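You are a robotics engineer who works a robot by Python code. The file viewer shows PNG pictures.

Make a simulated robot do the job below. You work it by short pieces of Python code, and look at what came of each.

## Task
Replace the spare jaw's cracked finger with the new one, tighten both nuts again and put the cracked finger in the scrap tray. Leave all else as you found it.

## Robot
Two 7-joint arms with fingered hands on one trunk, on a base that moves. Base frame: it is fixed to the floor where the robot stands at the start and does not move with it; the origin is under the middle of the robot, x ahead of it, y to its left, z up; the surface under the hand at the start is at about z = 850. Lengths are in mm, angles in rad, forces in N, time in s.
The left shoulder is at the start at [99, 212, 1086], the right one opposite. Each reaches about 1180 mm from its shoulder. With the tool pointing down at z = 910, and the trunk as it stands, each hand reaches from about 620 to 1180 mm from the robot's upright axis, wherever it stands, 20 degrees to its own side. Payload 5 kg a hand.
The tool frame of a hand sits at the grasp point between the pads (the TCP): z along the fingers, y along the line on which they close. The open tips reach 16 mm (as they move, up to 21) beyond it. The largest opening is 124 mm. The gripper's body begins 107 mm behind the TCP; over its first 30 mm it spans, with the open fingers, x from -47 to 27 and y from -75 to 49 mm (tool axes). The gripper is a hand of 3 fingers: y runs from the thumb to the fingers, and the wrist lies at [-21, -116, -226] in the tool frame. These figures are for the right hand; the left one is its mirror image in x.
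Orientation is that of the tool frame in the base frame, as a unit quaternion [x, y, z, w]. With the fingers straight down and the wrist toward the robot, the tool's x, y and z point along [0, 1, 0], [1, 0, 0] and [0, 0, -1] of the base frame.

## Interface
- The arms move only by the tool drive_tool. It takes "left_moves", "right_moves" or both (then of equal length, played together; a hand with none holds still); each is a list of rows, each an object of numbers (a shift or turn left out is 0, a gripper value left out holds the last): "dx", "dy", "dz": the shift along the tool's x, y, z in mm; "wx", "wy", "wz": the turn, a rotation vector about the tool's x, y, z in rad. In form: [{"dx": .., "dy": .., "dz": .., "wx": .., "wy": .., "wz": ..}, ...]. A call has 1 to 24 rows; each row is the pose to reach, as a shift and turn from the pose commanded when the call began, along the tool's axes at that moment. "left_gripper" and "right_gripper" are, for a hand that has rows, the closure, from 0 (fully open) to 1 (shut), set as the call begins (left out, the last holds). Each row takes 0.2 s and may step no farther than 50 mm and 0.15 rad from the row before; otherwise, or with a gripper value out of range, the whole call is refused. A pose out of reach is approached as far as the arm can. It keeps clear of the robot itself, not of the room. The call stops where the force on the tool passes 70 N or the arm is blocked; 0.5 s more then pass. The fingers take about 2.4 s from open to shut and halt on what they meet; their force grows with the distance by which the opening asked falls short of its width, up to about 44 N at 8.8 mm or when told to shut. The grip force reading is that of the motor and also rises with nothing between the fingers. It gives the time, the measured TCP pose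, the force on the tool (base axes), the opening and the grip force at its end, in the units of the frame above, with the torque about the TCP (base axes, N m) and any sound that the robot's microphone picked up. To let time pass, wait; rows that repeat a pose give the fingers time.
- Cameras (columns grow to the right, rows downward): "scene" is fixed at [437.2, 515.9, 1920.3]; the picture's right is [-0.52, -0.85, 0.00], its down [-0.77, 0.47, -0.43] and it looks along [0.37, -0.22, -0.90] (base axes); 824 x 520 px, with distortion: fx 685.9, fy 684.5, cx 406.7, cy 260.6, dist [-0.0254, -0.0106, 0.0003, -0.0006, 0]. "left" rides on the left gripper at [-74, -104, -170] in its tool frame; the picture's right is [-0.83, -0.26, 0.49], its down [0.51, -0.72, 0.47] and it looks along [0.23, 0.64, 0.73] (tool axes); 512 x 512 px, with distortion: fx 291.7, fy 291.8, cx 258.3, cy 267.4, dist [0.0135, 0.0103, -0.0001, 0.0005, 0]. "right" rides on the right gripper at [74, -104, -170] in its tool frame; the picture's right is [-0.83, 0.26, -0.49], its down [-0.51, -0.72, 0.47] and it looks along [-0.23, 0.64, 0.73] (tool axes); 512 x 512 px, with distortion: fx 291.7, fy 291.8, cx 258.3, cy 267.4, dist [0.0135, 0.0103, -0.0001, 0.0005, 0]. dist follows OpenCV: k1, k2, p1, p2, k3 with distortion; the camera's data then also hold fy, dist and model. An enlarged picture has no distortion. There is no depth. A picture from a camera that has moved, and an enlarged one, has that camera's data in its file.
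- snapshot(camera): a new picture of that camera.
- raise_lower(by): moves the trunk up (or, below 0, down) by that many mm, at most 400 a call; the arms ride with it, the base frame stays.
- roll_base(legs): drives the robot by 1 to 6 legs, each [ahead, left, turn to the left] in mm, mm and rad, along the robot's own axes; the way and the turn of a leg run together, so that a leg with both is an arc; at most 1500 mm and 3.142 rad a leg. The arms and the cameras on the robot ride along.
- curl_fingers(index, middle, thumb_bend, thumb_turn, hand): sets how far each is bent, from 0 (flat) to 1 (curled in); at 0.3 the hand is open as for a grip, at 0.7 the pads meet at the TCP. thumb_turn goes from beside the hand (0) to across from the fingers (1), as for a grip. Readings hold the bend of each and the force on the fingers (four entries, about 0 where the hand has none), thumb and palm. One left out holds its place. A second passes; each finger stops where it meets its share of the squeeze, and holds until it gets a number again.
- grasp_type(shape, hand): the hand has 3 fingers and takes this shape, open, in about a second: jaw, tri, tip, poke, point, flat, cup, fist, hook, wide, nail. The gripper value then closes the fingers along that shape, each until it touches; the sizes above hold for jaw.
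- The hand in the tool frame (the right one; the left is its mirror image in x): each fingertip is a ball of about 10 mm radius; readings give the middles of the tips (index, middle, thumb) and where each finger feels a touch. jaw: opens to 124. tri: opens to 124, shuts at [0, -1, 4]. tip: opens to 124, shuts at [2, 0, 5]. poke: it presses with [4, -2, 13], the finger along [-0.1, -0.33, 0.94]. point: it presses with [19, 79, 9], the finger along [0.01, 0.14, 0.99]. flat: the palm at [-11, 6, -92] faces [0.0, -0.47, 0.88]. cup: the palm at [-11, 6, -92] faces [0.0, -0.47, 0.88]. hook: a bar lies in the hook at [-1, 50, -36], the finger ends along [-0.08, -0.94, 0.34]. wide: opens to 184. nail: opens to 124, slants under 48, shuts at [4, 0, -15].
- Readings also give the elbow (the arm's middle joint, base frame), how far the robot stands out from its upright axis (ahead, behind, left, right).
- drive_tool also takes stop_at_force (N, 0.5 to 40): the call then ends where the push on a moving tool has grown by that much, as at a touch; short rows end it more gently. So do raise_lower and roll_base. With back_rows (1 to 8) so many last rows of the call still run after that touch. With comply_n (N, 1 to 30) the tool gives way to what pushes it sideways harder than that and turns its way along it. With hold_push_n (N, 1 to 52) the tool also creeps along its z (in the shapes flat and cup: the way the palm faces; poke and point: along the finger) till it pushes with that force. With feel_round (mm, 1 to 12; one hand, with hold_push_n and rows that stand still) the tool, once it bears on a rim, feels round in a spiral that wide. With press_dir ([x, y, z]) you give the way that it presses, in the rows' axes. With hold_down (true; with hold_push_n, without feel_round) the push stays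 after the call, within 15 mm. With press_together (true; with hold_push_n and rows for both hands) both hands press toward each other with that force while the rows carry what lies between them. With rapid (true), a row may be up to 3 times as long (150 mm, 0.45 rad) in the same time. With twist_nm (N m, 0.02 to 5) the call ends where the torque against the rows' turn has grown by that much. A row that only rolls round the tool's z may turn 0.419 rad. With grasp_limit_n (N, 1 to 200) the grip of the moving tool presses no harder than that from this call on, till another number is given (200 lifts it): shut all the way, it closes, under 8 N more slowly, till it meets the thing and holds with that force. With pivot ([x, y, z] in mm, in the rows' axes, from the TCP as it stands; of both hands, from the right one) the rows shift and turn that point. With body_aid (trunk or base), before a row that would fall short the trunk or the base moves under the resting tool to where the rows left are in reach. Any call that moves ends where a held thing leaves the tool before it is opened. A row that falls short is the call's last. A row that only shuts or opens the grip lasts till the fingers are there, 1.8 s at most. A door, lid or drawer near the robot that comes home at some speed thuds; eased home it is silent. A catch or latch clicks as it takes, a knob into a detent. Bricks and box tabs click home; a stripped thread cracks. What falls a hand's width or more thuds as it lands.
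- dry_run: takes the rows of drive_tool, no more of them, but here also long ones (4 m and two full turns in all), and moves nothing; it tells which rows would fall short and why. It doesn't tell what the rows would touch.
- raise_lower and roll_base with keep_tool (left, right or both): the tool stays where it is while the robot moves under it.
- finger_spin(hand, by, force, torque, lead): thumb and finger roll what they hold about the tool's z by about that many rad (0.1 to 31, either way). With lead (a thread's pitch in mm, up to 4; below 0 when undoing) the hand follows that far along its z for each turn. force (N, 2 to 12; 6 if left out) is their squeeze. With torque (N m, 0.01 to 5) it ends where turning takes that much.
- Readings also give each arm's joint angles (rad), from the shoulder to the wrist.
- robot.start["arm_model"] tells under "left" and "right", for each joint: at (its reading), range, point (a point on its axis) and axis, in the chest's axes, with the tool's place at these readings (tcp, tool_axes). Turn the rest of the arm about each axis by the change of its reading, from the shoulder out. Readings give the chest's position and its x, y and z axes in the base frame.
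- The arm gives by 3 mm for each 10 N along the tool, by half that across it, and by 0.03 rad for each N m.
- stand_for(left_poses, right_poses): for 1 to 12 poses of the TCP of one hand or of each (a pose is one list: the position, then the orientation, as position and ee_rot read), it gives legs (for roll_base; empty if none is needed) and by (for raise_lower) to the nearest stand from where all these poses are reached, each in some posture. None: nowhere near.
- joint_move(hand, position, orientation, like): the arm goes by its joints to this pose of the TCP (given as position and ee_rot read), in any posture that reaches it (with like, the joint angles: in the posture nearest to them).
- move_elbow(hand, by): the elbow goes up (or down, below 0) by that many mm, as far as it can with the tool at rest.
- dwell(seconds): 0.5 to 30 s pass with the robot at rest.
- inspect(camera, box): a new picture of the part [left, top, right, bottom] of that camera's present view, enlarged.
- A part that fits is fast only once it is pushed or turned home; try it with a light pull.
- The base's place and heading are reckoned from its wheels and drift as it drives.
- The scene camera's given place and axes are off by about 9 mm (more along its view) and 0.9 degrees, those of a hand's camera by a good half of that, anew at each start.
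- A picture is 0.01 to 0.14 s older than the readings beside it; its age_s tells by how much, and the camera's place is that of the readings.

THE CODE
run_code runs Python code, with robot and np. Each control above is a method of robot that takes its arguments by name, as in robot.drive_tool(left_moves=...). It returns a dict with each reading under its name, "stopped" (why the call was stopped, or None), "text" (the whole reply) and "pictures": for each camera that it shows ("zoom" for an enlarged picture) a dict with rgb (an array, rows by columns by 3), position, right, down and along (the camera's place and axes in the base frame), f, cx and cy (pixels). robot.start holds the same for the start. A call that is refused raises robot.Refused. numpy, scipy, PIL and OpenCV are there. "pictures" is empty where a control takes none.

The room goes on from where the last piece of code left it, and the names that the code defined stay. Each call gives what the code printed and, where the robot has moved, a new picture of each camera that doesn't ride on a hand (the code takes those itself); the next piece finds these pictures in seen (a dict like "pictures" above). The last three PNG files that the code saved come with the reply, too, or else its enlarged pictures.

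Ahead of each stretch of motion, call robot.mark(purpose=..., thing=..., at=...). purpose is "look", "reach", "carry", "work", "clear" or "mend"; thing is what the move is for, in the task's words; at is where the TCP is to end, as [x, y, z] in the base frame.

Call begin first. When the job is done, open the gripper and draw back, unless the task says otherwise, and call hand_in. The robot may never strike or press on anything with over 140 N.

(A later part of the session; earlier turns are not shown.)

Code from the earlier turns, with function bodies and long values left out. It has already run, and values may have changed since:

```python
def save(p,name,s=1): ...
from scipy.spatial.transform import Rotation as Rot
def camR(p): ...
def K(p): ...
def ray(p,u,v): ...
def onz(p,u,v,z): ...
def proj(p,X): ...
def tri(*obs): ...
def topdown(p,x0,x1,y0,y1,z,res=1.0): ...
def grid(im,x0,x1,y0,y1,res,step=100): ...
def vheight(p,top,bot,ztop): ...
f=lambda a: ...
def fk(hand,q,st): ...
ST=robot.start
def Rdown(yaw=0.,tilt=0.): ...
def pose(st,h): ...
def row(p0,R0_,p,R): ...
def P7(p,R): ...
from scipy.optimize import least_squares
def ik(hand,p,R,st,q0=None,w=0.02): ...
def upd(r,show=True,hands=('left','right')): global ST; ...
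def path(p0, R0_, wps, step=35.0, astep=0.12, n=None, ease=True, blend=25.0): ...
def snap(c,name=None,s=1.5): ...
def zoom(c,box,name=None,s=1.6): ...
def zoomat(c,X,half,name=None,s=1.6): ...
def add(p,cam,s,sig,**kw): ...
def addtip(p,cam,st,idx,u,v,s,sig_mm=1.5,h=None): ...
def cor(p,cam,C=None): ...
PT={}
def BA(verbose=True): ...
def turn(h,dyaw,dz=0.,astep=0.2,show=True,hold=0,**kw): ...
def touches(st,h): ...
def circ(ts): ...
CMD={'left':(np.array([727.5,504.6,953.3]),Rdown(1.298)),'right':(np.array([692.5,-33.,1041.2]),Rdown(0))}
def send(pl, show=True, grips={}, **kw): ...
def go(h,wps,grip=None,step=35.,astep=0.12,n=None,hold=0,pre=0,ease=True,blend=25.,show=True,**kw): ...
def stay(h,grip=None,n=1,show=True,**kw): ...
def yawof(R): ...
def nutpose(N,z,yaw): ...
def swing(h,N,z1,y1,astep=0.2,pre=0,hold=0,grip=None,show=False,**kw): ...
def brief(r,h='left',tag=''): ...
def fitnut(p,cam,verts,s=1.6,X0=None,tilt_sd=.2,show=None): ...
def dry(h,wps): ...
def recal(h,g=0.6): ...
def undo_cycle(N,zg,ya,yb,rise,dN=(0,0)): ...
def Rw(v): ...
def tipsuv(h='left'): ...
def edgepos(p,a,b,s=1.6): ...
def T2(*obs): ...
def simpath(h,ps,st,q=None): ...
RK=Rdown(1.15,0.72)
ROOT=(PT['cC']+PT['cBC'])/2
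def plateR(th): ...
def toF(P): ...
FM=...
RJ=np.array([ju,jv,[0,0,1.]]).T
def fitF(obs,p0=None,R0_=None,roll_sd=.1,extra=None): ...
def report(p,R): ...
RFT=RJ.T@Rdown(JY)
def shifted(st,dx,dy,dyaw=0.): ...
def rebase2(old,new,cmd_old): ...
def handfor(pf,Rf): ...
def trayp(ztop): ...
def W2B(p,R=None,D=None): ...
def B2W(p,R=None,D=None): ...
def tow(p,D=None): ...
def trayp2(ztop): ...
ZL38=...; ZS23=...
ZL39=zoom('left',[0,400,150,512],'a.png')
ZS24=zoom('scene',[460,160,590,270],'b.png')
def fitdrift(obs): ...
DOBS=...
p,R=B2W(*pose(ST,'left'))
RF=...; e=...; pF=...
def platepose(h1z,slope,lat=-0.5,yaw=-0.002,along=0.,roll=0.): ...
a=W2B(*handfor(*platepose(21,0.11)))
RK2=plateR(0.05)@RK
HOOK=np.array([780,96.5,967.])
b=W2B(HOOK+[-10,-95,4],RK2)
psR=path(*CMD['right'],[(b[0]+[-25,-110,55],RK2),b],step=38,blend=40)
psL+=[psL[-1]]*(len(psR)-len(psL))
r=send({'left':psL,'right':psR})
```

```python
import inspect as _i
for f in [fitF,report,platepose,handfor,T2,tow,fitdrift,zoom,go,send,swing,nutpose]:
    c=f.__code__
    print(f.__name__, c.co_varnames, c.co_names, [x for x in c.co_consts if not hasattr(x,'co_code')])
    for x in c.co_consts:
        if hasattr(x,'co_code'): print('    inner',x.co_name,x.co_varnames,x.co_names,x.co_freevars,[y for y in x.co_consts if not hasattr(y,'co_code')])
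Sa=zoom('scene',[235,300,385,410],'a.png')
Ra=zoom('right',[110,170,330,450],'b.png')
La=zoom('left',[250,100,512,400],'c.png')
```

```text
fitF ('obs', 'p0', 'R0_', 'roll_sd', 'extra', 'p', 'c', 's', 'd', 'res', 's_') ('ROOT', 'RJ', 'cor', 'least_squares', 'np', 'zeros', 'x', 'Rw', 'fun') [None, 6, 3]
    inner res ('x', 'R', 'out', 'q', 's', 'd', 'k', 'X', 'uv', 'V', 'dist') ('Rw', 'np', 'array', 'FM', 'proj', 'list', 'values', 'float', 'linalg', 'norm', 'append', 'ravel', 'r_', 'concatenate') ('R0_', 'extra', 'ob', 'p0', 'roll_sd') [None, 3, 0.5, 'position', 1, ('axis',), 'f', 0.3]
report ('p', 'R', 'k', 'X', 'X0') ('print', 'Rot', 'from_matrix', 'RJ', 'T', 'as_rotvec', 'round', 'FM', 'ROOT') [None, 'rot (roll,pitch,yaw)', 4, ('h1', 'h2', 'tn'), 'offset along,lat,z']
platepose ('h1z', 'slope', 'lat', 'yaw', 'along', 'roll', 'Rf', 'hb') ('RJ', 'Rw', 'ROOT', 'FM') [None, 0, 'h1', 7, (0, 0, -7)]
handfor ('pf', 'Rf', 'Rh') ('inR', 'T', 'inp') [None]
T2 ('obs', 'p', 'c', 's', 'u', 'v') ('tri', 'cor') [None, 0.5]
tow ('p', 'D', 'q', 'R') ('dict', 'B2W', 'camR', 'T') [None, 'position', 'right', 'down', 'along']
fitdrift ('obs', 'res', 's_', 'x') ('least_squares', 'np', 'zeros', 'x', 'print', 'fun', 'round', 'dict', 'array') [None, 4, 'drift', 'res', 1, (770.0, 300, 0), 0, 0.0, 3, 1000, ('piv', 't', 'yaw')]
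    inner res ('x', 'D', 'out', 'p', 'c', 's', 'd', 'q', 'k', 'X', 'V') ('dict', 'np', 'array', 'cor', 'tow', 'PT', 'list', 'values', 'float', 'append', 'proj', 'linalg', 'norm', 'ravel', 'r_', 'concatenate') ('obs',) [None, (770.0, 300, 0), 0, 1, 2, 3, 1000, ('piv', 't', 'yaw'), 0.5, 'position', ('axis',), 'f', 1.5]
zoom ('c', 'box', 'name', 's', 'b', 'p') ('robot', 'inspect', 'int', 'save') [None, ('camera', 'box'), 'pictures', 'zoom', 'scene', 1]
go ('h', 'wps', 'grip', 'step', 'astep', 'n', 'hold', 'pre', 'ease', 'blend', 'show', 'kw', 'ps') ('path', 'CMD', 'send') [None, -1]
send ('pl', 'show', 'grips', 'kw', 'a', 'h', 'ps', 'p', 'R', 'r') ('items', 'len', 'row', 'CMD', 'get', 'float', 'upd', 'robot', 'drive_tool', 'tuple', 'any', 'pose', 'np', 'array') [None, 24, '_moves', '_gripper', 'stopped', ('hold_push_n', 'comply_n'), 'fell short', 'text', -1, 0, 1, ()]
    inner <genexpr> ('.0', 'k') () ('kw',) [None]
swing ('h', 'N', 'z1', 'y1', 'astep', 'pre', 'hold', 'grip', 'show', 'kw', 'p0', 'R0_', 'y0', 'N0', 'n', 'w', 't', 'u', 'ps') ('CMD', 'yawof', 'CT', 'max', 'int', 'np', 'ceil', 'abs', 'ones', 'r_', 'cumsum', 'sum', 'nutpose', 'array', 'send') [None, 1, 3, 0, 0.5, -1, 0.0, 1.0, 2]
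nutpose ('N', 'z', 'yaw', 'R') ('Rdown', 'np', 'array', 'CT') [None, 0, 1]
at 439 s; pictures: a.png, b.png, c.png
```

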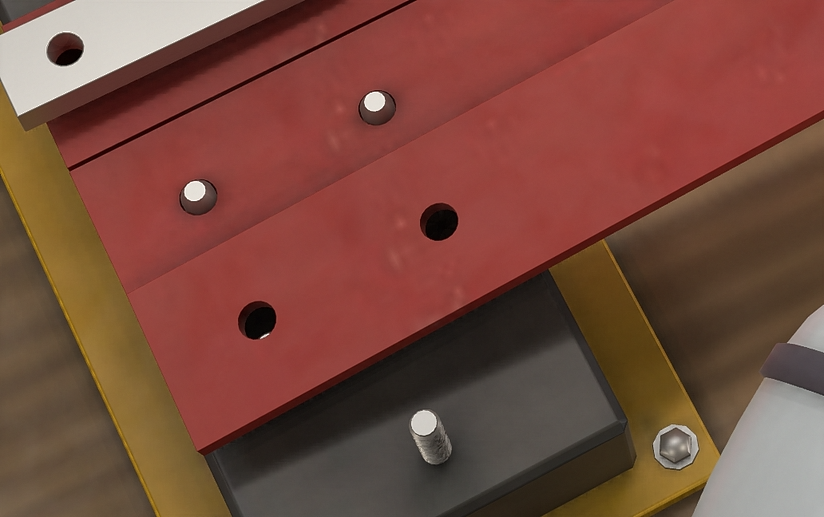

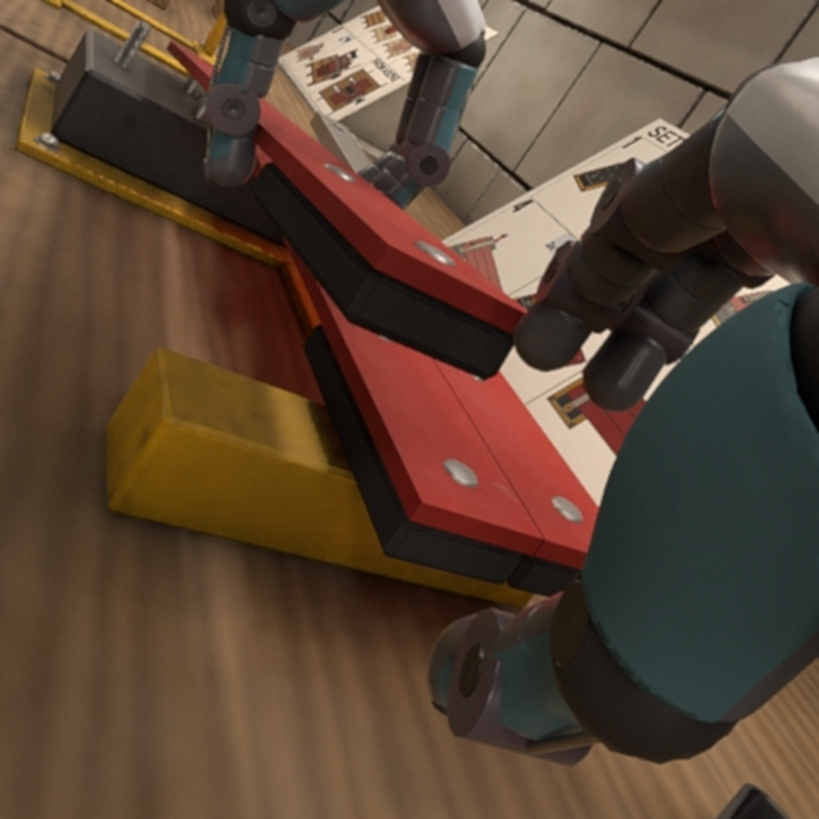

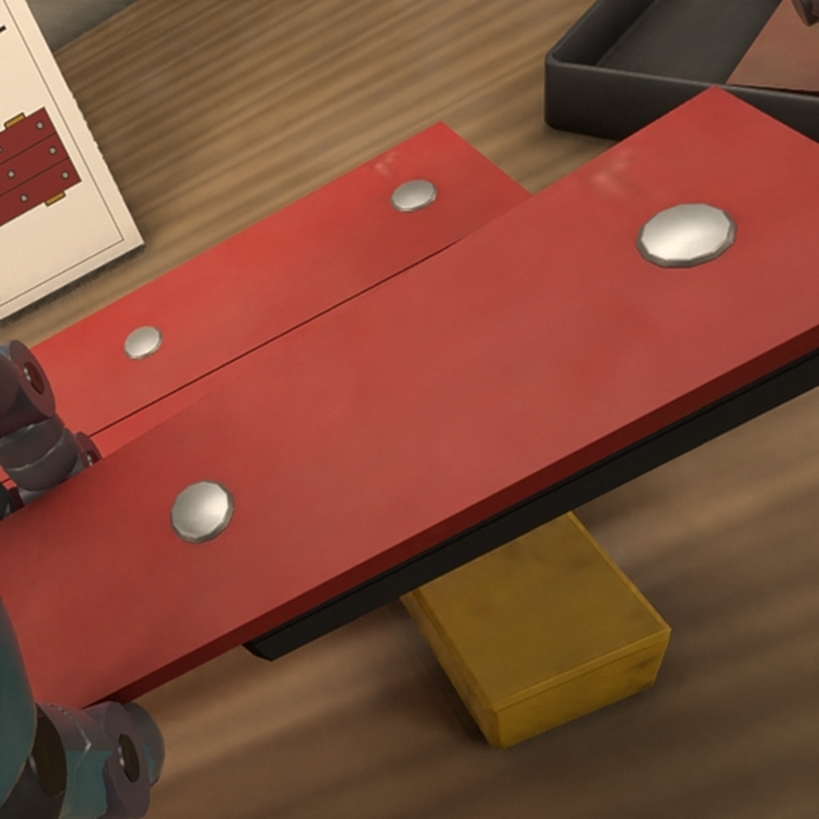

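```python
DRIFT=fitdrift([(Ra,'right',1.6,{'rB2':(461,472),'rA2':(567,509),'studN':(143,26)}),(La,'left',1.6,{'rA1':(142,342),'rA2':(414,195),'tA':(442,122)})])
print(DRIFT)
obs=[(Sa,'scene',1,{'h1':(257.5,320),'h2':(439,221.5),'rn':(200,449),'rf':(128,294)}),
     (tow(Ra),'right',1.6,{'r1':(339,172),'r2':(435,252),'tn':(388,248),'rn':(170,42)}),
     (tow(La),'left',1.6,{'r1':(202,511),'r2':(686,235),'tf':(716,87)})]
o=fitF(obs)
print(o)
pF,RF=o[0],o[1]
report(pF,RF)
pm,Rm=B2W(*pose(ST,'left'))
print(pm,CMD['left'][0],pose(ST,'left')[0])
print('inp new',RF.T@(pm-pF)); print(RF.T@Rm)
print(ST['left_ft_force'],ST['left_wrist_torque'])
```

```text
drift [-3.29  5.17  0.09  6.72] res [-0.1  1.   0.6  0.9  1.2 -1.9  0.   0.9 -0.4  0.6  0.2  0.2  0.1]
{'piv': array([770., 300.,   0.]), 't': array([-3.29,  5.17,  0.  ]), 'yaw': np.float64(0.006724879315282277)}
(array([790.18, 566.56, 931.37]), array([[-0.05,  1.  , -0.02],
       [-0.99, -0.05,  0.12],
       [ 0.12,  0.02,  0.99]]), array([ 0.08, -0.23, -0.04, -0.11, -0.25,  0.49, -0.14, -0.55,  0.58,  1.27, -0.04,  0.79,  0.29, -1.1 , -0.41, -0.39, -0.34,  1.01,  0.01,  0.86,  0.27,
       -0.98,  0.07]))
rot (roll,pitch,yaw) [ 0.02 -0.12 -0.01]
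h1 [788.57 533.25 935.28] offset along,lat,z [ 0.29  4.65 17.66]
h2 [785.46 468.94 942.83] offset along,lat,z [-0.15  3.88 25.21]
tn [736.96  65.15 989.68] offset along,lat,z [-3.22 -0.91 72.06]
[772.8  242.31 950.5 ] [768.85 249.57 949.56] [769.9 247.5 950.5]
inp new [324.74  -2.13 -18.75]
[[-1.   -0.01 -0.02]
 [-0.01  1.   -0.01]
 [ 0.02 -0.01 -1.  ]]
[0.4, 0.2, -19.3] [-0.03, 0.06, -0.02]
at 439 s; pictures: none, as the robot has not moved
```

```python
inp=RF.T@(pm-pF); inR=RF.T@Rm
def lcorr(target):
    pt,Rt=W2B(*handfor(*target))
    pm_,Rm_=pose(ST,'left'); pc,Rc=CMD['left']
    return pc+(pt-pm_), Rt@Rm_.T@Rc
tg=platepose(15.0,0.118,lat=-0.5,yaw=-0.002,roll=0.008)
report(*tg)
pt,Rt=lcorr(tg)
print(pt-CMD['left'][0],Rot.from_matrix(Rt@CMD['left'][1].T).as_rotvec().round(4))
robot.mark(purpose='carry',thing='new finger',at=[float(v) for v in pt])
r=go('left',[(pt,Rt)],n=3,show=False,stop_at_force=10)
brief(r)
Sa=zoom('scene',[235,300,385,410],'a.png')
Ra=zoom('right',[110,170,330,450],'b.png')
La=zoom('left',[250,100,512,400],'c.png')
```

```text
rot (roll,pitch,yaw) [ 0.01 -0.12 -0.  ]
h1 [783.41 534.56 932.57] offset along,lat,z [-0.82 -0.55 14.95]
h2 [780.93 470.23 940.21] offset along,lat,z [-1.28 -0.68 22.58]
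tn [736.4   66.1  988.05] offset along,lat,z [-4.15 -1.49 70.43]
[4.56 1.33 2.64] [-0.03  0.02  0.01]
 t 440.8 stop None p [771.9 246.5 953.2] yaw -0.02 F [0.2, 0.4, -20.2] T [-0.01, 0.09, -0.01] w 34.7 g 28.1 ctr (array([776.16, 245.16]), array([-1.25,  4.29])) j6 -1.288 []
at 441 s; pictures: scene, a.png, b.png, c.png
```

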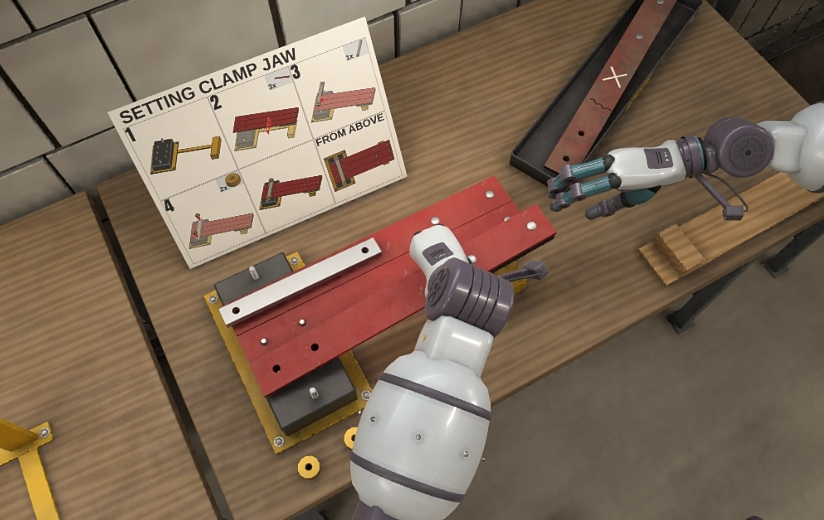

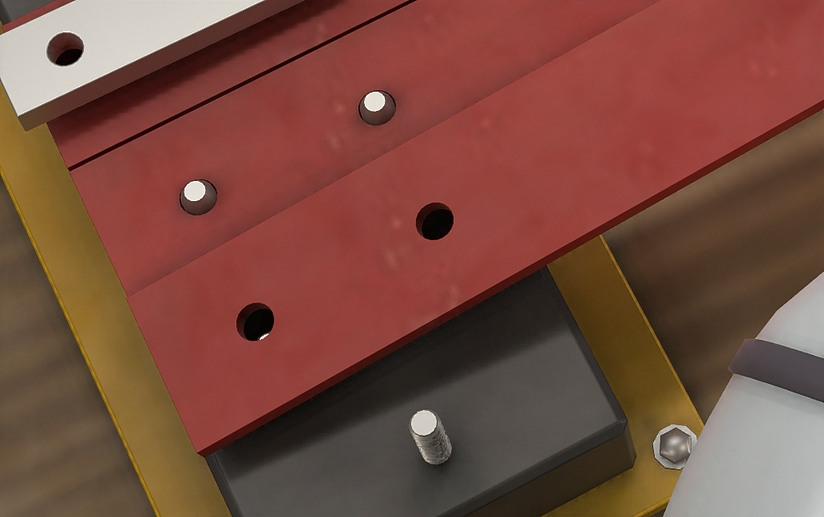

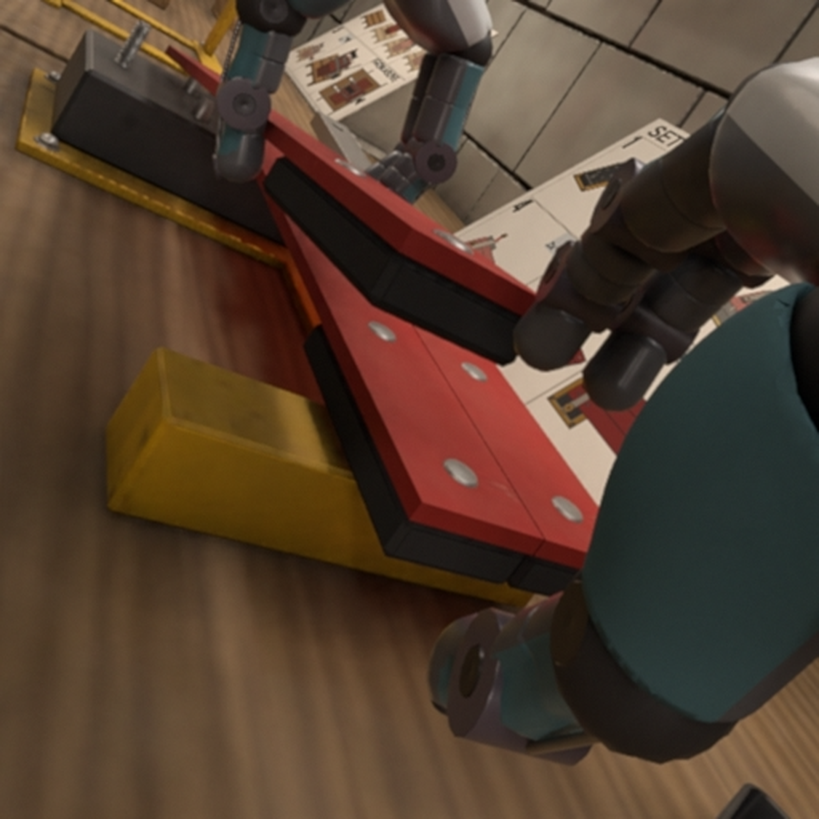

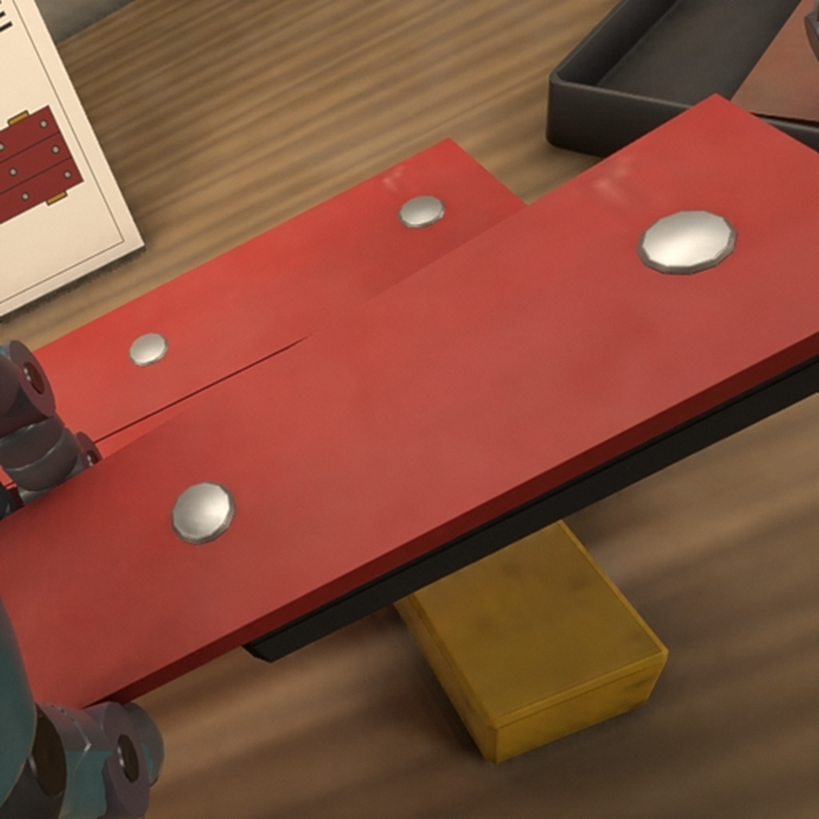

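```python
np.set_printoptions(precision=4,suppress=True,linewidth=160)
D1=fitdrift([(Ra,'right',1.6,{'rB2':(461,472),'rA2':(567,509),'studN':(143,26),'rB1':(382,331),'rA1':(474,371)}),(La,'left',1.6,{'rA1':(148,349),'rA2':(421.5,211.5),'tA':(449,139)})])
DRIFT=D1
obs=[(Sa,'scene',1,{'h1':(255.5,321.5),'h2':(435,221),'rn':(198,451),'rf':(127,297)}),
     (tow(Ra),'right',1.6,{'r1':(351,167),'r2':(453,242),'tn':(410,230),'rn':(169,46)}),
     (tow(La),'left',1.6,{'r1':(203.5,512.5),'r2':(687,242),'tf':(717,94)})]
pF,RF,res=fitF(obs); print(res.round(1))
report(pF,RF)
pm,Rm=B2W(*pose(ST,'left'))
inp=Rm.T@(pF-pm); inR=Rm.T@RF
print(inp,inR)
print('check',handfor(pF,RF)[0]-pm, Rot.from_matrix(handfor(pF,RF)[1]@Rm.T).as_rotvec())
tg=platepose(15.0,0.118,lat=-0.5,yaw=-0.002,roll=0.0,along=0.8)
report(*tg)
pt,Rt=lcorr(tg)
print(pt-CMD['left'][0],Rot.from_matrix(Rt@CMD['left'][1].T).as_rotvec().round(4))
print(CMD['left'][0],pose(ST,'left')[0],Rot.from_matrix(pose(ST,'left')[1]@CMD['left'][1].T).as_rotvec())
```

```text
drift [-2.8494  6.0476 -0.0655  7.7125] res [-0.1  0.6  0.5  0.4  1.1 -2.  -0.2  0.5  0.1  0.8 -0.3  1.2 -0.4  0.4  0.3 -0.1 -0. ]
[ 0.  -0.4 -0.1 -0.3  0.1  0.2 -0.2 -0.7 -0.1  1.2 -0.1  0.1  0.9 -0.6 -0.6 -0.5 -0.5  1.2 -0.   0.8  0.2 -0.8  0. ]
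rot (roll,pitch,yaw) [ 0.01   -0.1367 -0.0043]
h1 [789.74   534.0179 932.1624] offset along,lat,z [-0.5148  5.7901 14.5405]
h2 [787.0751 469.8471 940.9932] offset along,lat,z [-1.1198  5.4674 23.3712]
tn [741.3638  66.8093 996.3184] offset along,lat,z [-5.0355  3.4364 78.6964]
[327.6745   6.9057 -18.5701] [[-0.9999 -0.0113  0.0021]
 [-0.0114  0.9998 -0.0144]
 [-0.002  -0.0144 -0.9999]]
check [0. 0. 0.] [-0. -0.  0.]
rot (roll,pitch,yaw) [-0.0001 -0.118  -0.002 ]
h1 [783.4379 533.7569 932.5733] offset along,lat,z [-0.0241 -0.4984 14.9513]
h2 [780.9611 469.425  940.2055] offset along,lat,z [-0.475  -0.6271 22.5836]
tn [736.4319  65.3261 988.2794] offset along,lat,z [-3.3734 -1.4381 70.6574]
[-5.6211 -0.6788 -5.0373] [0.019  0.0097 0.0017]
[773.4043 250.8977 952.2065] [771.9 246.5 953.2] [ 0.0015 -0.0001 -0.0002]
at 441 s; pictures: none, as the robot has not moved
```

```python
robot.mark(purpose='carry',thing='new finger',at=[float(v) for v in pt])
r=go('left',[(pt,Rt)],n=3,show=False,stop_at_force=10)
brief(r)
Sa=zoom('scene',[235,300,385,410],'a.png')
Ra=zoom('right',[110,170,330,450],'b.png')
La=zoom('left',[250,100,512,400],'c.png')
print(CMD['left'][0],pose(ST,'left')[0])
```

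```text
t 441.8 stop None p [767.7 248.  947.7] yaw -0.02 F [0.3, 0.4, -19.5] T [0.0, 0.05, -0.02] w 34.7 g 28.1 ctr (array([771.3751, 247.2403]), array([-0.6834,  3.6902])) j6 -1.3 []
[767.7832 250.2189 947.1692] [767.7 248.  947.7]
at 442 s; pictures: scene, a.png, b.png, c.png
```

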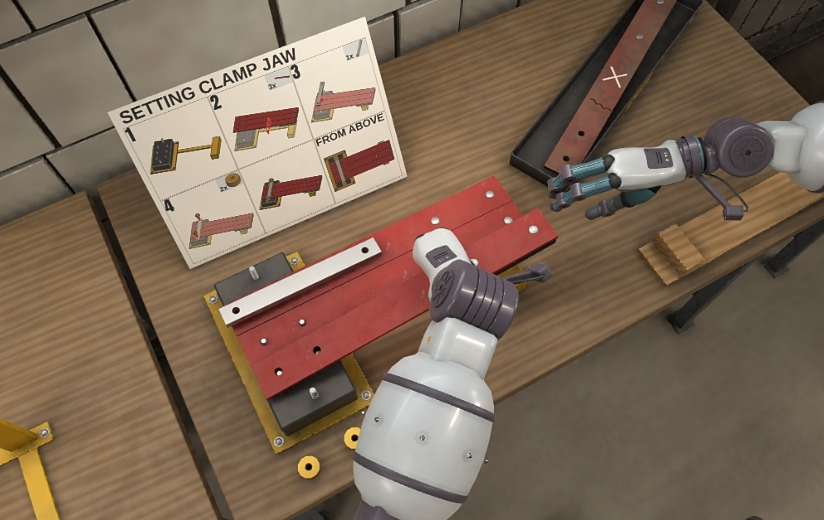

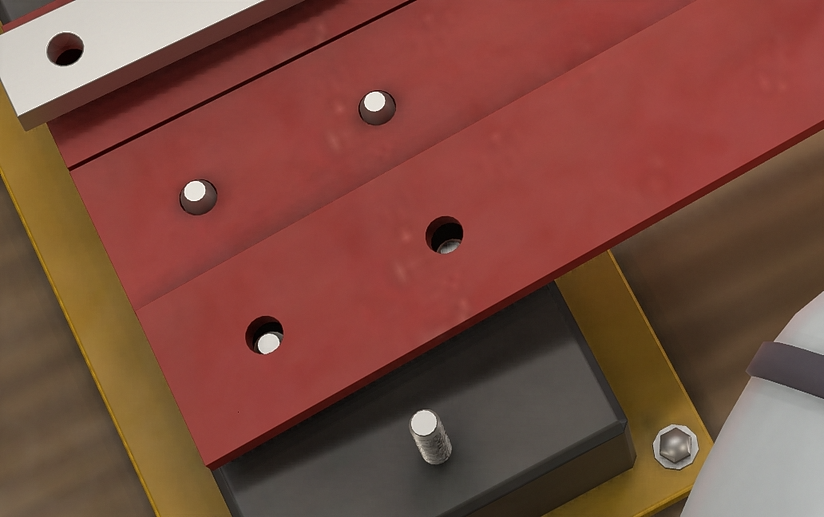

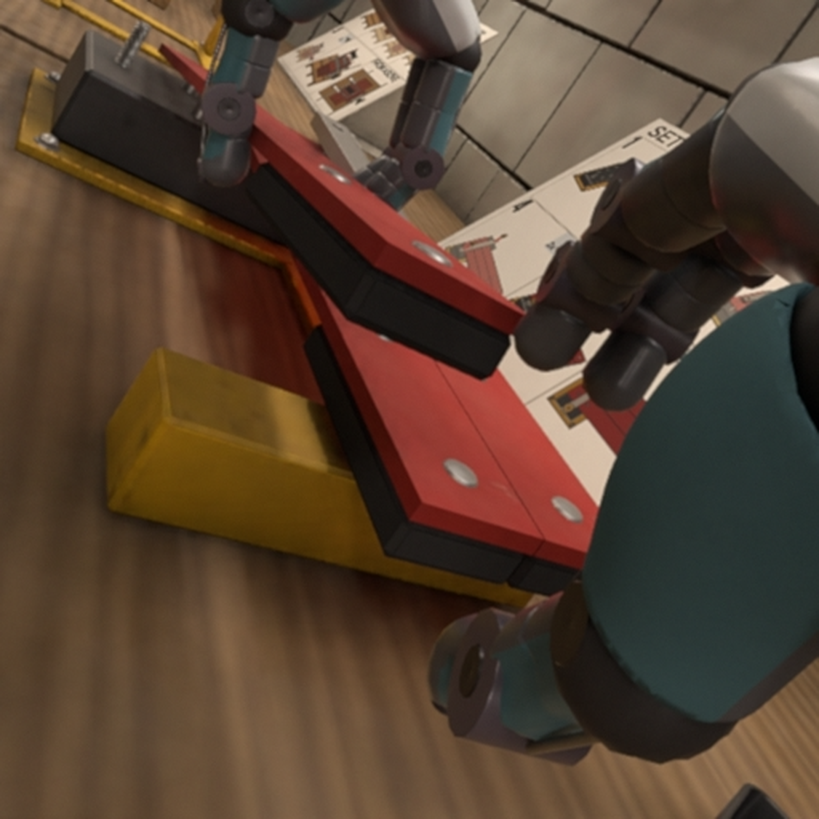

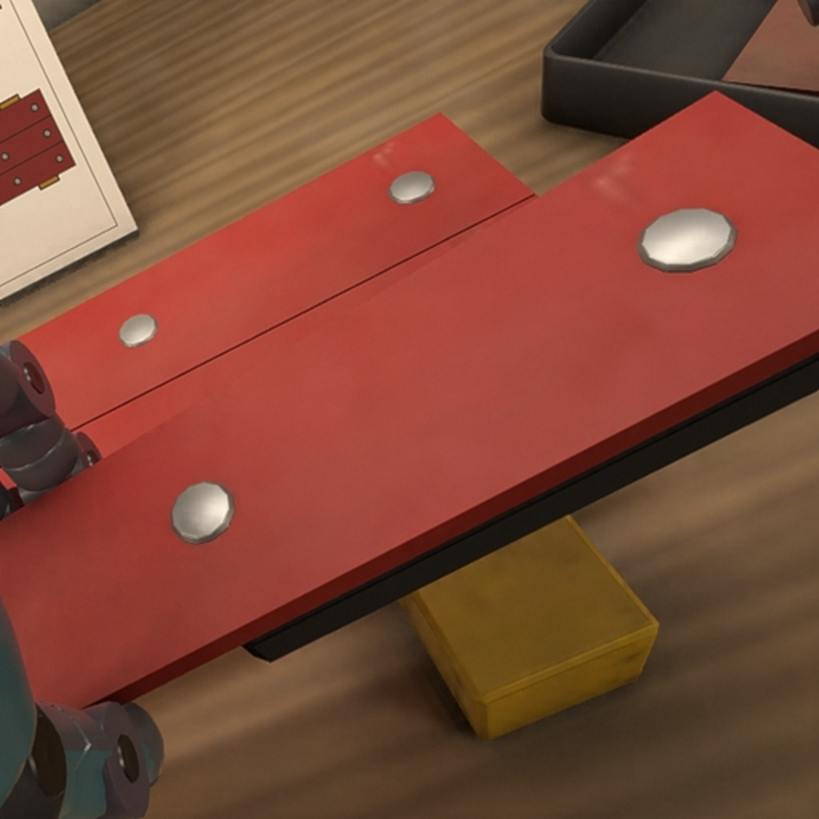

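```python
obs=[(Sa,'scene',1,{'h1':(264.5,335),'h2':(444.5,235),'rn':(208,464),'rf':(136,310)}),
     (tow(Ra),'right',1.6,{'r1':(335,173),'r2':(432,253),'tn':(384,247),'rn':(162,45)}),
     (tow(La),'left',1.6,{'r1':(203.5,512.5),'r2':(687,240),'tf':(717,91)})]
pF,RF,res=fitF(obs); print(res.round(1))
report(pF,RF)
pm,Rm=B2W(*pose(ST,'left'))
inp=Rm.T@(pF-pm); inR=Rm.T@RF
tg=platepose(4.2,0.118,lat=-0.6,yaw=-0.002,roll=0.0,along=0.6)
pt,Rt=lcorr(tg)
print(pt-CMD['left'][0],Rot.from_matrix(Rt@CMD['left'][1].T).as_rotvec().round(4))
d=pt-CMD['left'][0]
assert abs(d[0])<3 and abs(d[1])<3 and -14<d[2]<-8
robot.mark(purpose='carry',thing='new finger',at=[float(v) for v in pt])
r=go('left',[(pt,Rt)],n=5,show=False,stop_at_force=6)
brief(r)
Sa=zoom('scene',[235,300,385,410],'a.png')
Ra=zoom('right',[110,170,330,450],'b.png')
La=zoom('left',[250,100,512,400],'c.png')
print(CMD['left'][0],pose(ST,'left')[0])
```

```text
[-0.  -0.4 -0.2 -0.2 -0.2  0.5 -0.4 -0.6  0.1  1.4 -0.2  0.4  0.8 -0.9 -0.8 -0.4 -0.2  0.6  0.   0.9  0.4 -0.8  0.1]
rot (roll,pitch,yaw) [ 0.0212 -0.1263 -0.0037]
h1 [784.9042 533.5899 930.2978] offset along,lat,z [ 0.0893  0.9731 12.6759]
h2 [782.2329 469.3309 938.4601] offset along,lat,z [-0.4274  0.6473 20.8381]
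tn [736.4856  65.7011 989.2537] offset along,lat,z [-3.7501 -1.3981 71.6318]
[ -1.0903   0.2082 -10.8684] [0.0089 0.0211 0.0004]
 t 443.1 stop None p [767.  246.4 936.7] yaw -0.02 F [-0.5, 0.2, -19.5] T [-0.05, 0.05, -0.02] w 34.6 g 28.2 ctr (array([770.6206, 244.7755]), array([-1.559 ,  3.6494])) j6 -1.314 []
[766.6929 250.4271 936.3008] [767.  246.4 936.7]
at 443 s; pictures: scene, a.png, b.png, c.png
```

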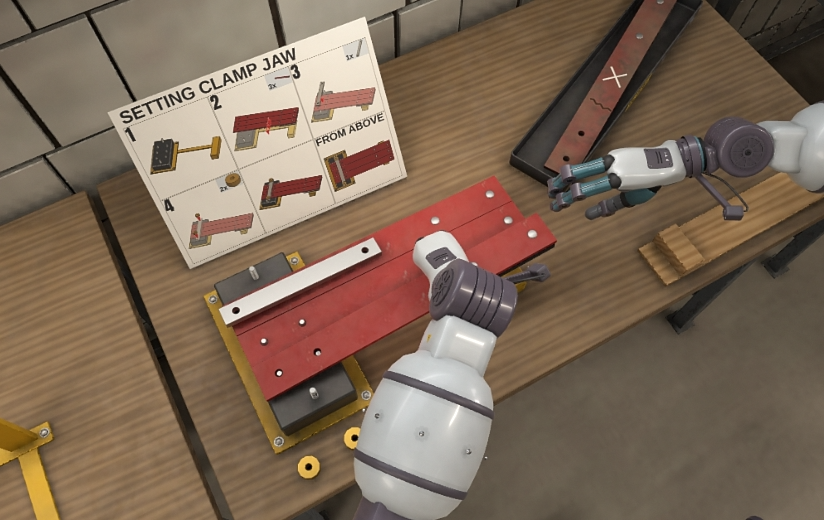

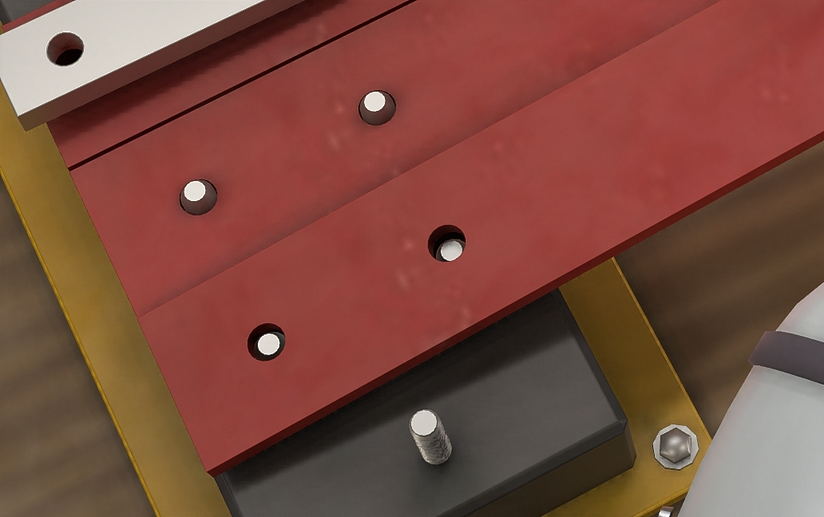

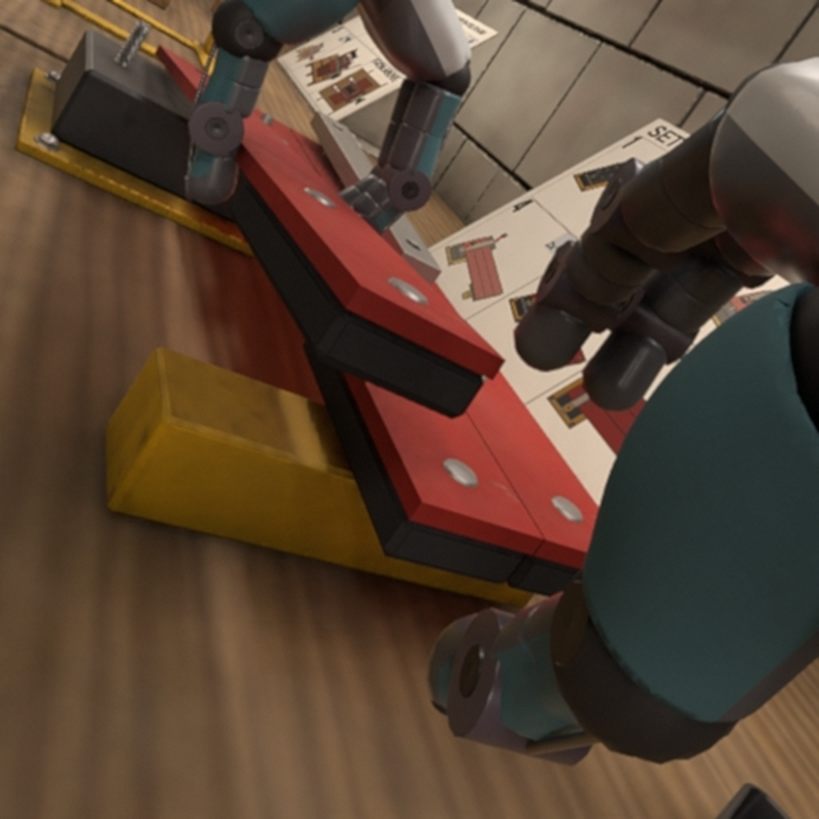

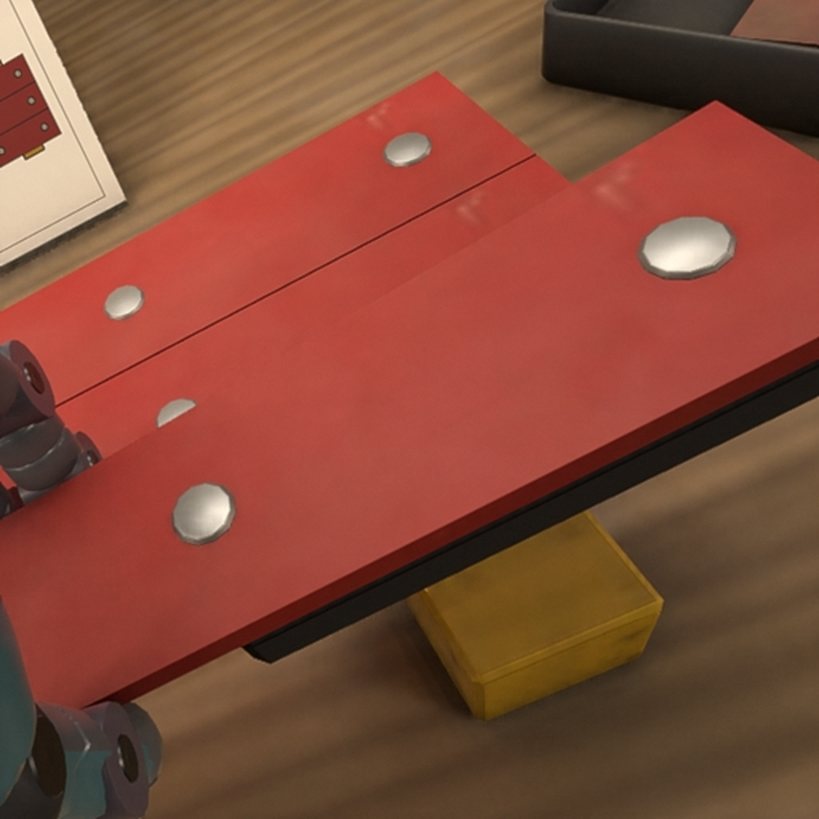

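```python
obs=[(Sa,'scene',1,{'h1':(266,342),'h2':(447,243.5),'rn':(210,471),'rf':(139,317)}),
     (tow(Ra),'right',1.6,{'r1':(320,197),'r2':(408,291),'tn':(355,289),'rn':(160,45)}),
     (tow(La),'left',1.6,{'r1':(204,514),'r2':(687,247),'tf':(717,100)})]
pF,RF,res=fitF(obs); print(res.round(1))
report(pF,RF)
print('rf top',pF+RF@FM['rf'], 'rn',pF+RF@FM['rn'])
Sb=zoom('scene',[250,340,310,395],'a.png')
Rb_=zoom('right',[130,170,200,240],'b.png')
print(ST['left_touch'],ST['left_finger forces'],ST['left_fingertips'])
```

```text
[-0.3 -0.2 -0.6 -0.2 -1.   0.2 -1.  -0.2  0.1  1.3 -0.1  0.6  1.6 -0.5 -1.3 -0.3  0.2  0.4  0.6  0.7  0.9 -0.5 -0.1]
rot (roll,pitch,yaw) [-0.0196 -0.0999 -0.0024]
h1 [783.8134 534.5433 926.6338] offset along,lat,z [-0.8236 -0.1518  9.0119]
h2 [781.3684 470.0825 933.0998] offset along,lat,z [-1.147  -0.2441 15.4778]
tn [737.0467  65.2114 974.3894] offset along,lat,z [-3.2812 -0.8196 56.7675]
rf top [814.0013 566.7791 922.7225] rn [756.1582 569.0858 923.8467]
[[-12.9, 31.8, -11.0], [10.5, 31.5, -12.3], [0.9, -26.6, -11.9]] [16.3, 13.4, 0.0, 0.1, 28.5, 0.0] [[-12.7, 28.4, 3.8], [12.4, 19.8, 3.1], [0.1, -28.6, 2.6]]
at 443 s; pictures: a.png, b.png
```

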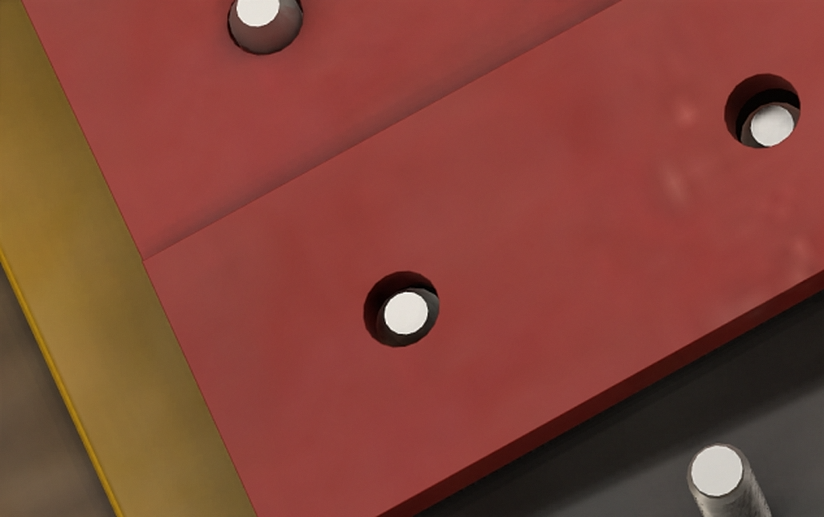

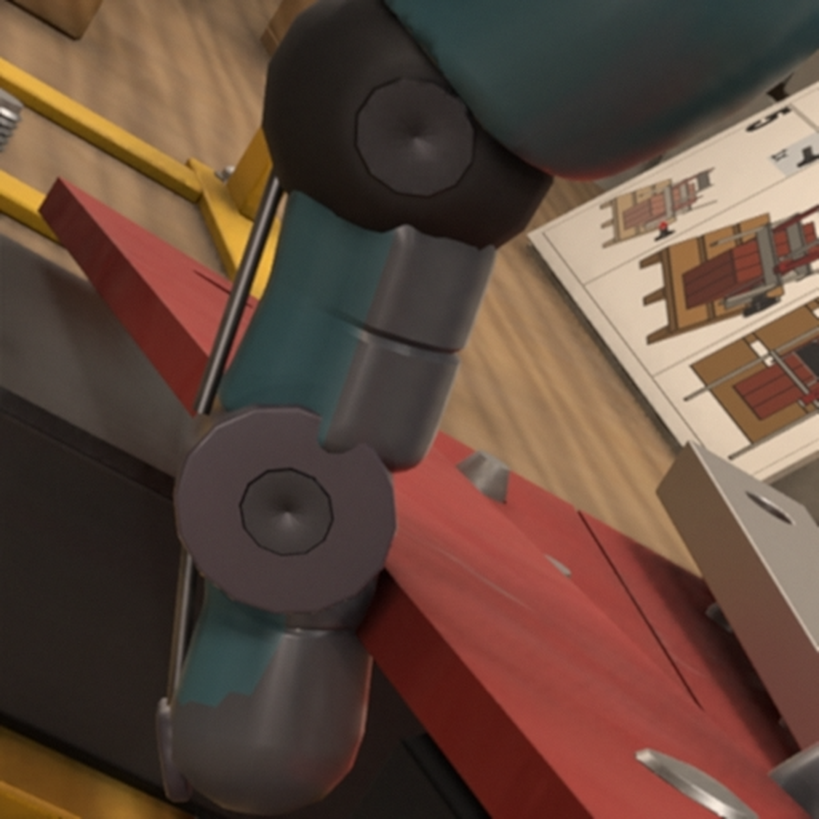

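```python
q=cor(tow(Rb_),'right')
for z in [910.6,917.6,920,922,924.6]:
    print(z,np.array(proj(q,np.array([756.2,569,z])))*1.6)
for k in ['pB1','pB2','pA2','studN']: print(k,np.array(proj(q,PT[k]))*1.6)
q=cor(Sb,'scene')
for k in ['cBC','pB1','pC1','pC2','studN','cC']: print(k,proj(q,PT[k]))
for z in [917.6,920,922,924.6,926]:
    X=onz(q,143,262,z); print('far corner',z,X,RJ.T@(X-ROOT))
for z in [922,924,926,928]:
    X=onz(q,401,309,z); print('h1',z,RJ.T@(X-ROOT)-FM['h1'])
print(RJ.T@(PT['cBC']-ROOT),RJ.T@(PT['pB1']-ROOT),RJ.T@(PT['pC1']-ROOT))
```

```text
910.6 [[ 18.6202 236.5508]]
917.6 [[ 36.7922 205.486 ]]
920 [[ 43.0373 194.8101]]
922 [[ 48.2473 185.9036]]
924.6 [[ 55.0282 174.3118]]
pB1 [[488.894  459.2426]]
pB2 [[548.5543 561.8466]]
pA2 [[817.133  709.0332]]
studN [[-2.7361 91.7585]]
cBC [[148.784  263.6518]]
pB1 [[259.6682   5.4114]]
pC1 [[406.8603 310.8703]]
pC2 [[772.2264 125.291 ]]
studN [[718.1476 468.1405]]
cC [[293.5978 574.9332]]
far corner 917.6 [814.9825 566.889  917.6   ] [-0.7041 29.8169 -0.022 ]
far corner 920 [814.0804 566.7797 920.    ] [-0.5619 28.9193  2.378 ]
far corner 922 [813.3285 566.6886 922.    ] [-0.4435 28.1713  4.378 ]
far corner 924.6 [812.3512 566.5701 924.6   ] [-0.2895 27.1989  6.978 ]
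far corner 926 [811.8249 566.5064 926.    ] [-0.2066 26.6753  8.378 ]
h1 922 [-0.7002  1.088   4.378 ]
h1 924 [-0.6481  0.3939  6.378 ]
h1 926 [-0.5959 -0.3002  8.378 ]
h1 928 [-0.5437 -0.9944 10.378 ]
[-0.0356 29.0198  0.0163] [33.4905 58.3709  6.151 ] [33.5806 -0.3377  6.1415]
at 443 s; pictures: none, as the robot has not moved
```

```python
pc,Rc=CMD['left']
pt=pc+np.array([0.2,-0.3,0.0]); Rt=Rw([-0.024,-0.008,-0.0032])@Rc
robot.mark(purpose='carry',thing='new finger',at=[float(v) for v in pt])
r=go('left',[(pt,Rt)],n=4,show=False,stop_at_force=6)
brief(r)
Sa=zoom('scene',[235,300,385,410],'a.png')
Ra=zoom('right',[110,170,330,450],'b.png')
La=zoom('left',[250,100,512,400],'c.png')
print(CMD['left'][0],pose(ST,'left')[0])
```

```text
t 444.1 stop None p [766.3 249.2 936.4] yaw -0.02 F [1.3, 0.5, -19.4] T [0.07, 0.06, -0.01] w 34.6 g 28.3 ctr (array([770.5198, 247.8326]), array([-1.292 ,  4.2436])) j6 -1.292 []
[766.8929 250.1271 936.3008] [766.3 249.2 936.4]
at 444 s; pictures: scene, a.png, b.png, c.png
```

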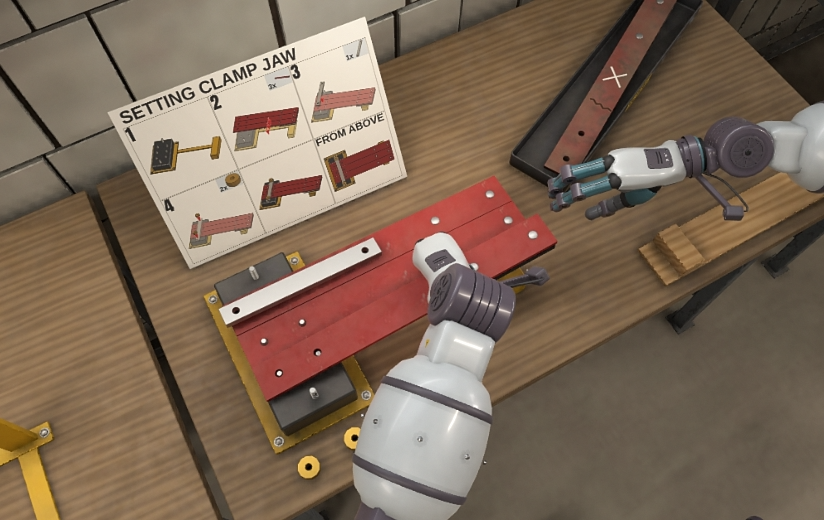

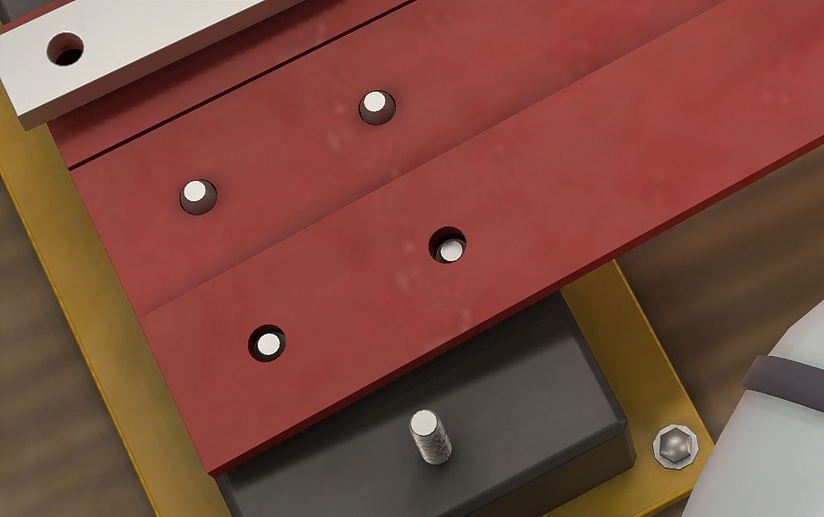

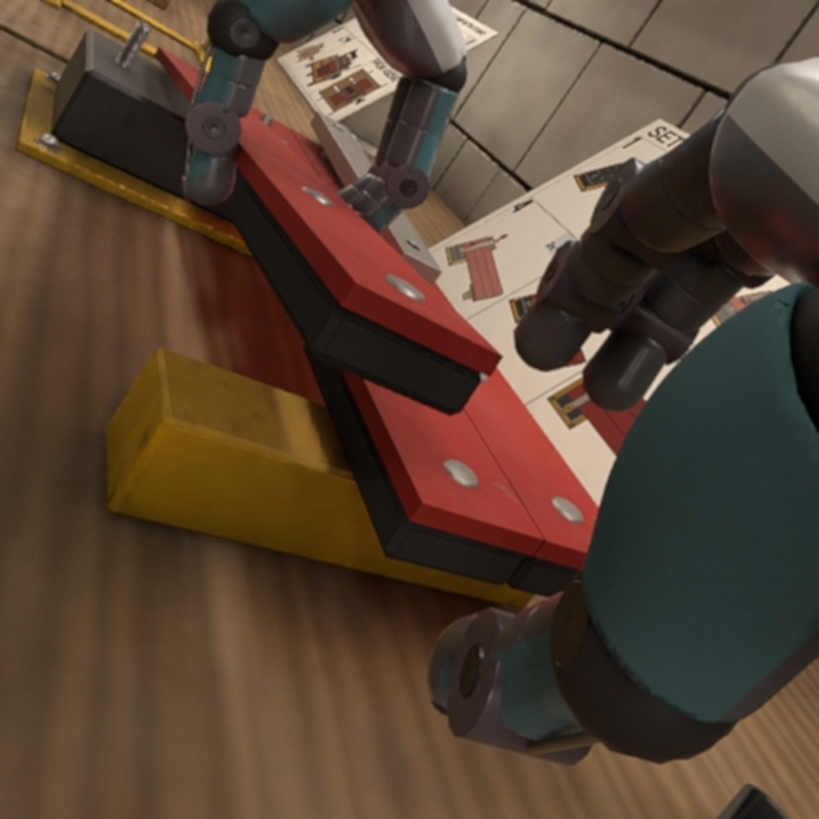

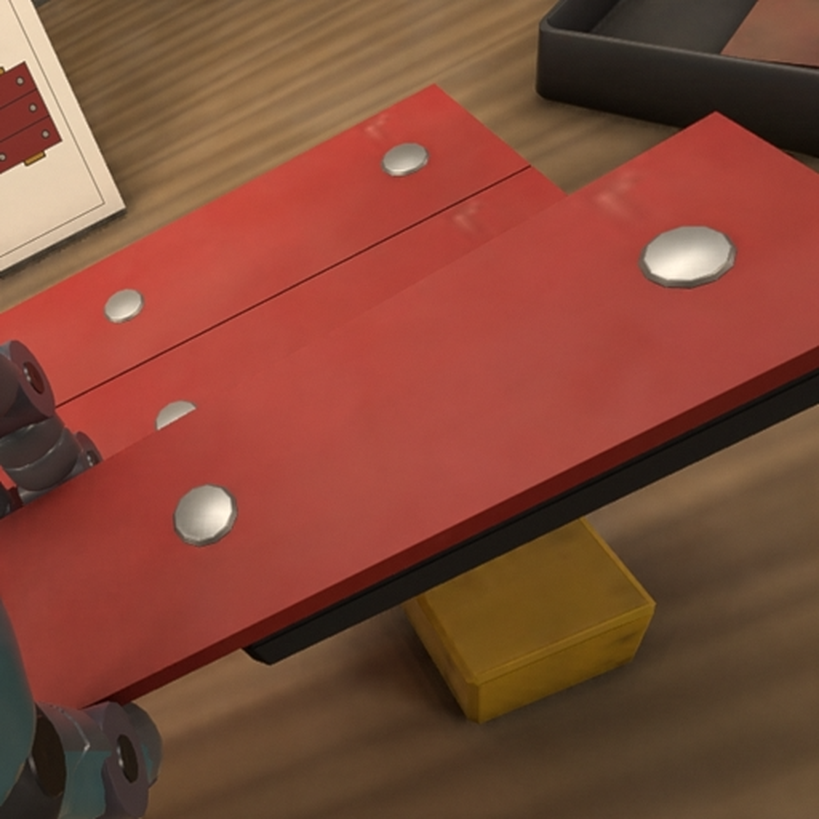

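```python
obs=[(Sa,'scene',1,{'h1':(267,343),'h2':(447.5,245),'rn':(211,472),'rf':(140,318)}),
     (tow(Ra),'right',1.6,{'r1':(317,196),'r2':(405,287),'tn':(351,285),'rn':(159,47)}),
     (tow(La),'left',1.6,{'r1':(205.5,515.5),'r2':(688,257),'tf':(717,112)})]
pF,RF,res=fitF(obs); print(res.round(1))
report(pF,RF)
print('rf top',pF+RF@FM['rf'], 'rn',pF+RF@FM['rn'])
Sb=zoom('scene',[250,340,310,395],'a.png')
Rb_=zoom('right',[130,170,200,240],'b.png')
Lb=snap('left','c.png')
```

```text
[ 0.  -0.3 -0.1 -0.4 -0.6  0.2 -0.8 -0.6  0.6  0.7  0.1  0.4  1.5 -0.5 -1.3 -0.3  0.1  0.9  0.1  1.2  0.7 -0.3  0. ]
rot (roll,pitch,yaw) [ 0.0044 -0.1042 -0.005 ]
h1 [783.5132 534.1141 926.1008] offset along,lat,z [-0.3838 -0.4361  8.4789]
h2 [780.8253 469.6916 932.8459] offset along,lat,z [-0.7365 -0.7725 15.2239]
tn [734.97    65.1011 975.1977] offset along,lat,z [-3.0952 -2.8908 57.5757]
rf top [813.8306 566.2906 922.7408] rn [755.9803 568.6762 922.4733]
at 444 s; pictures: a.png, b.png, c.png
```

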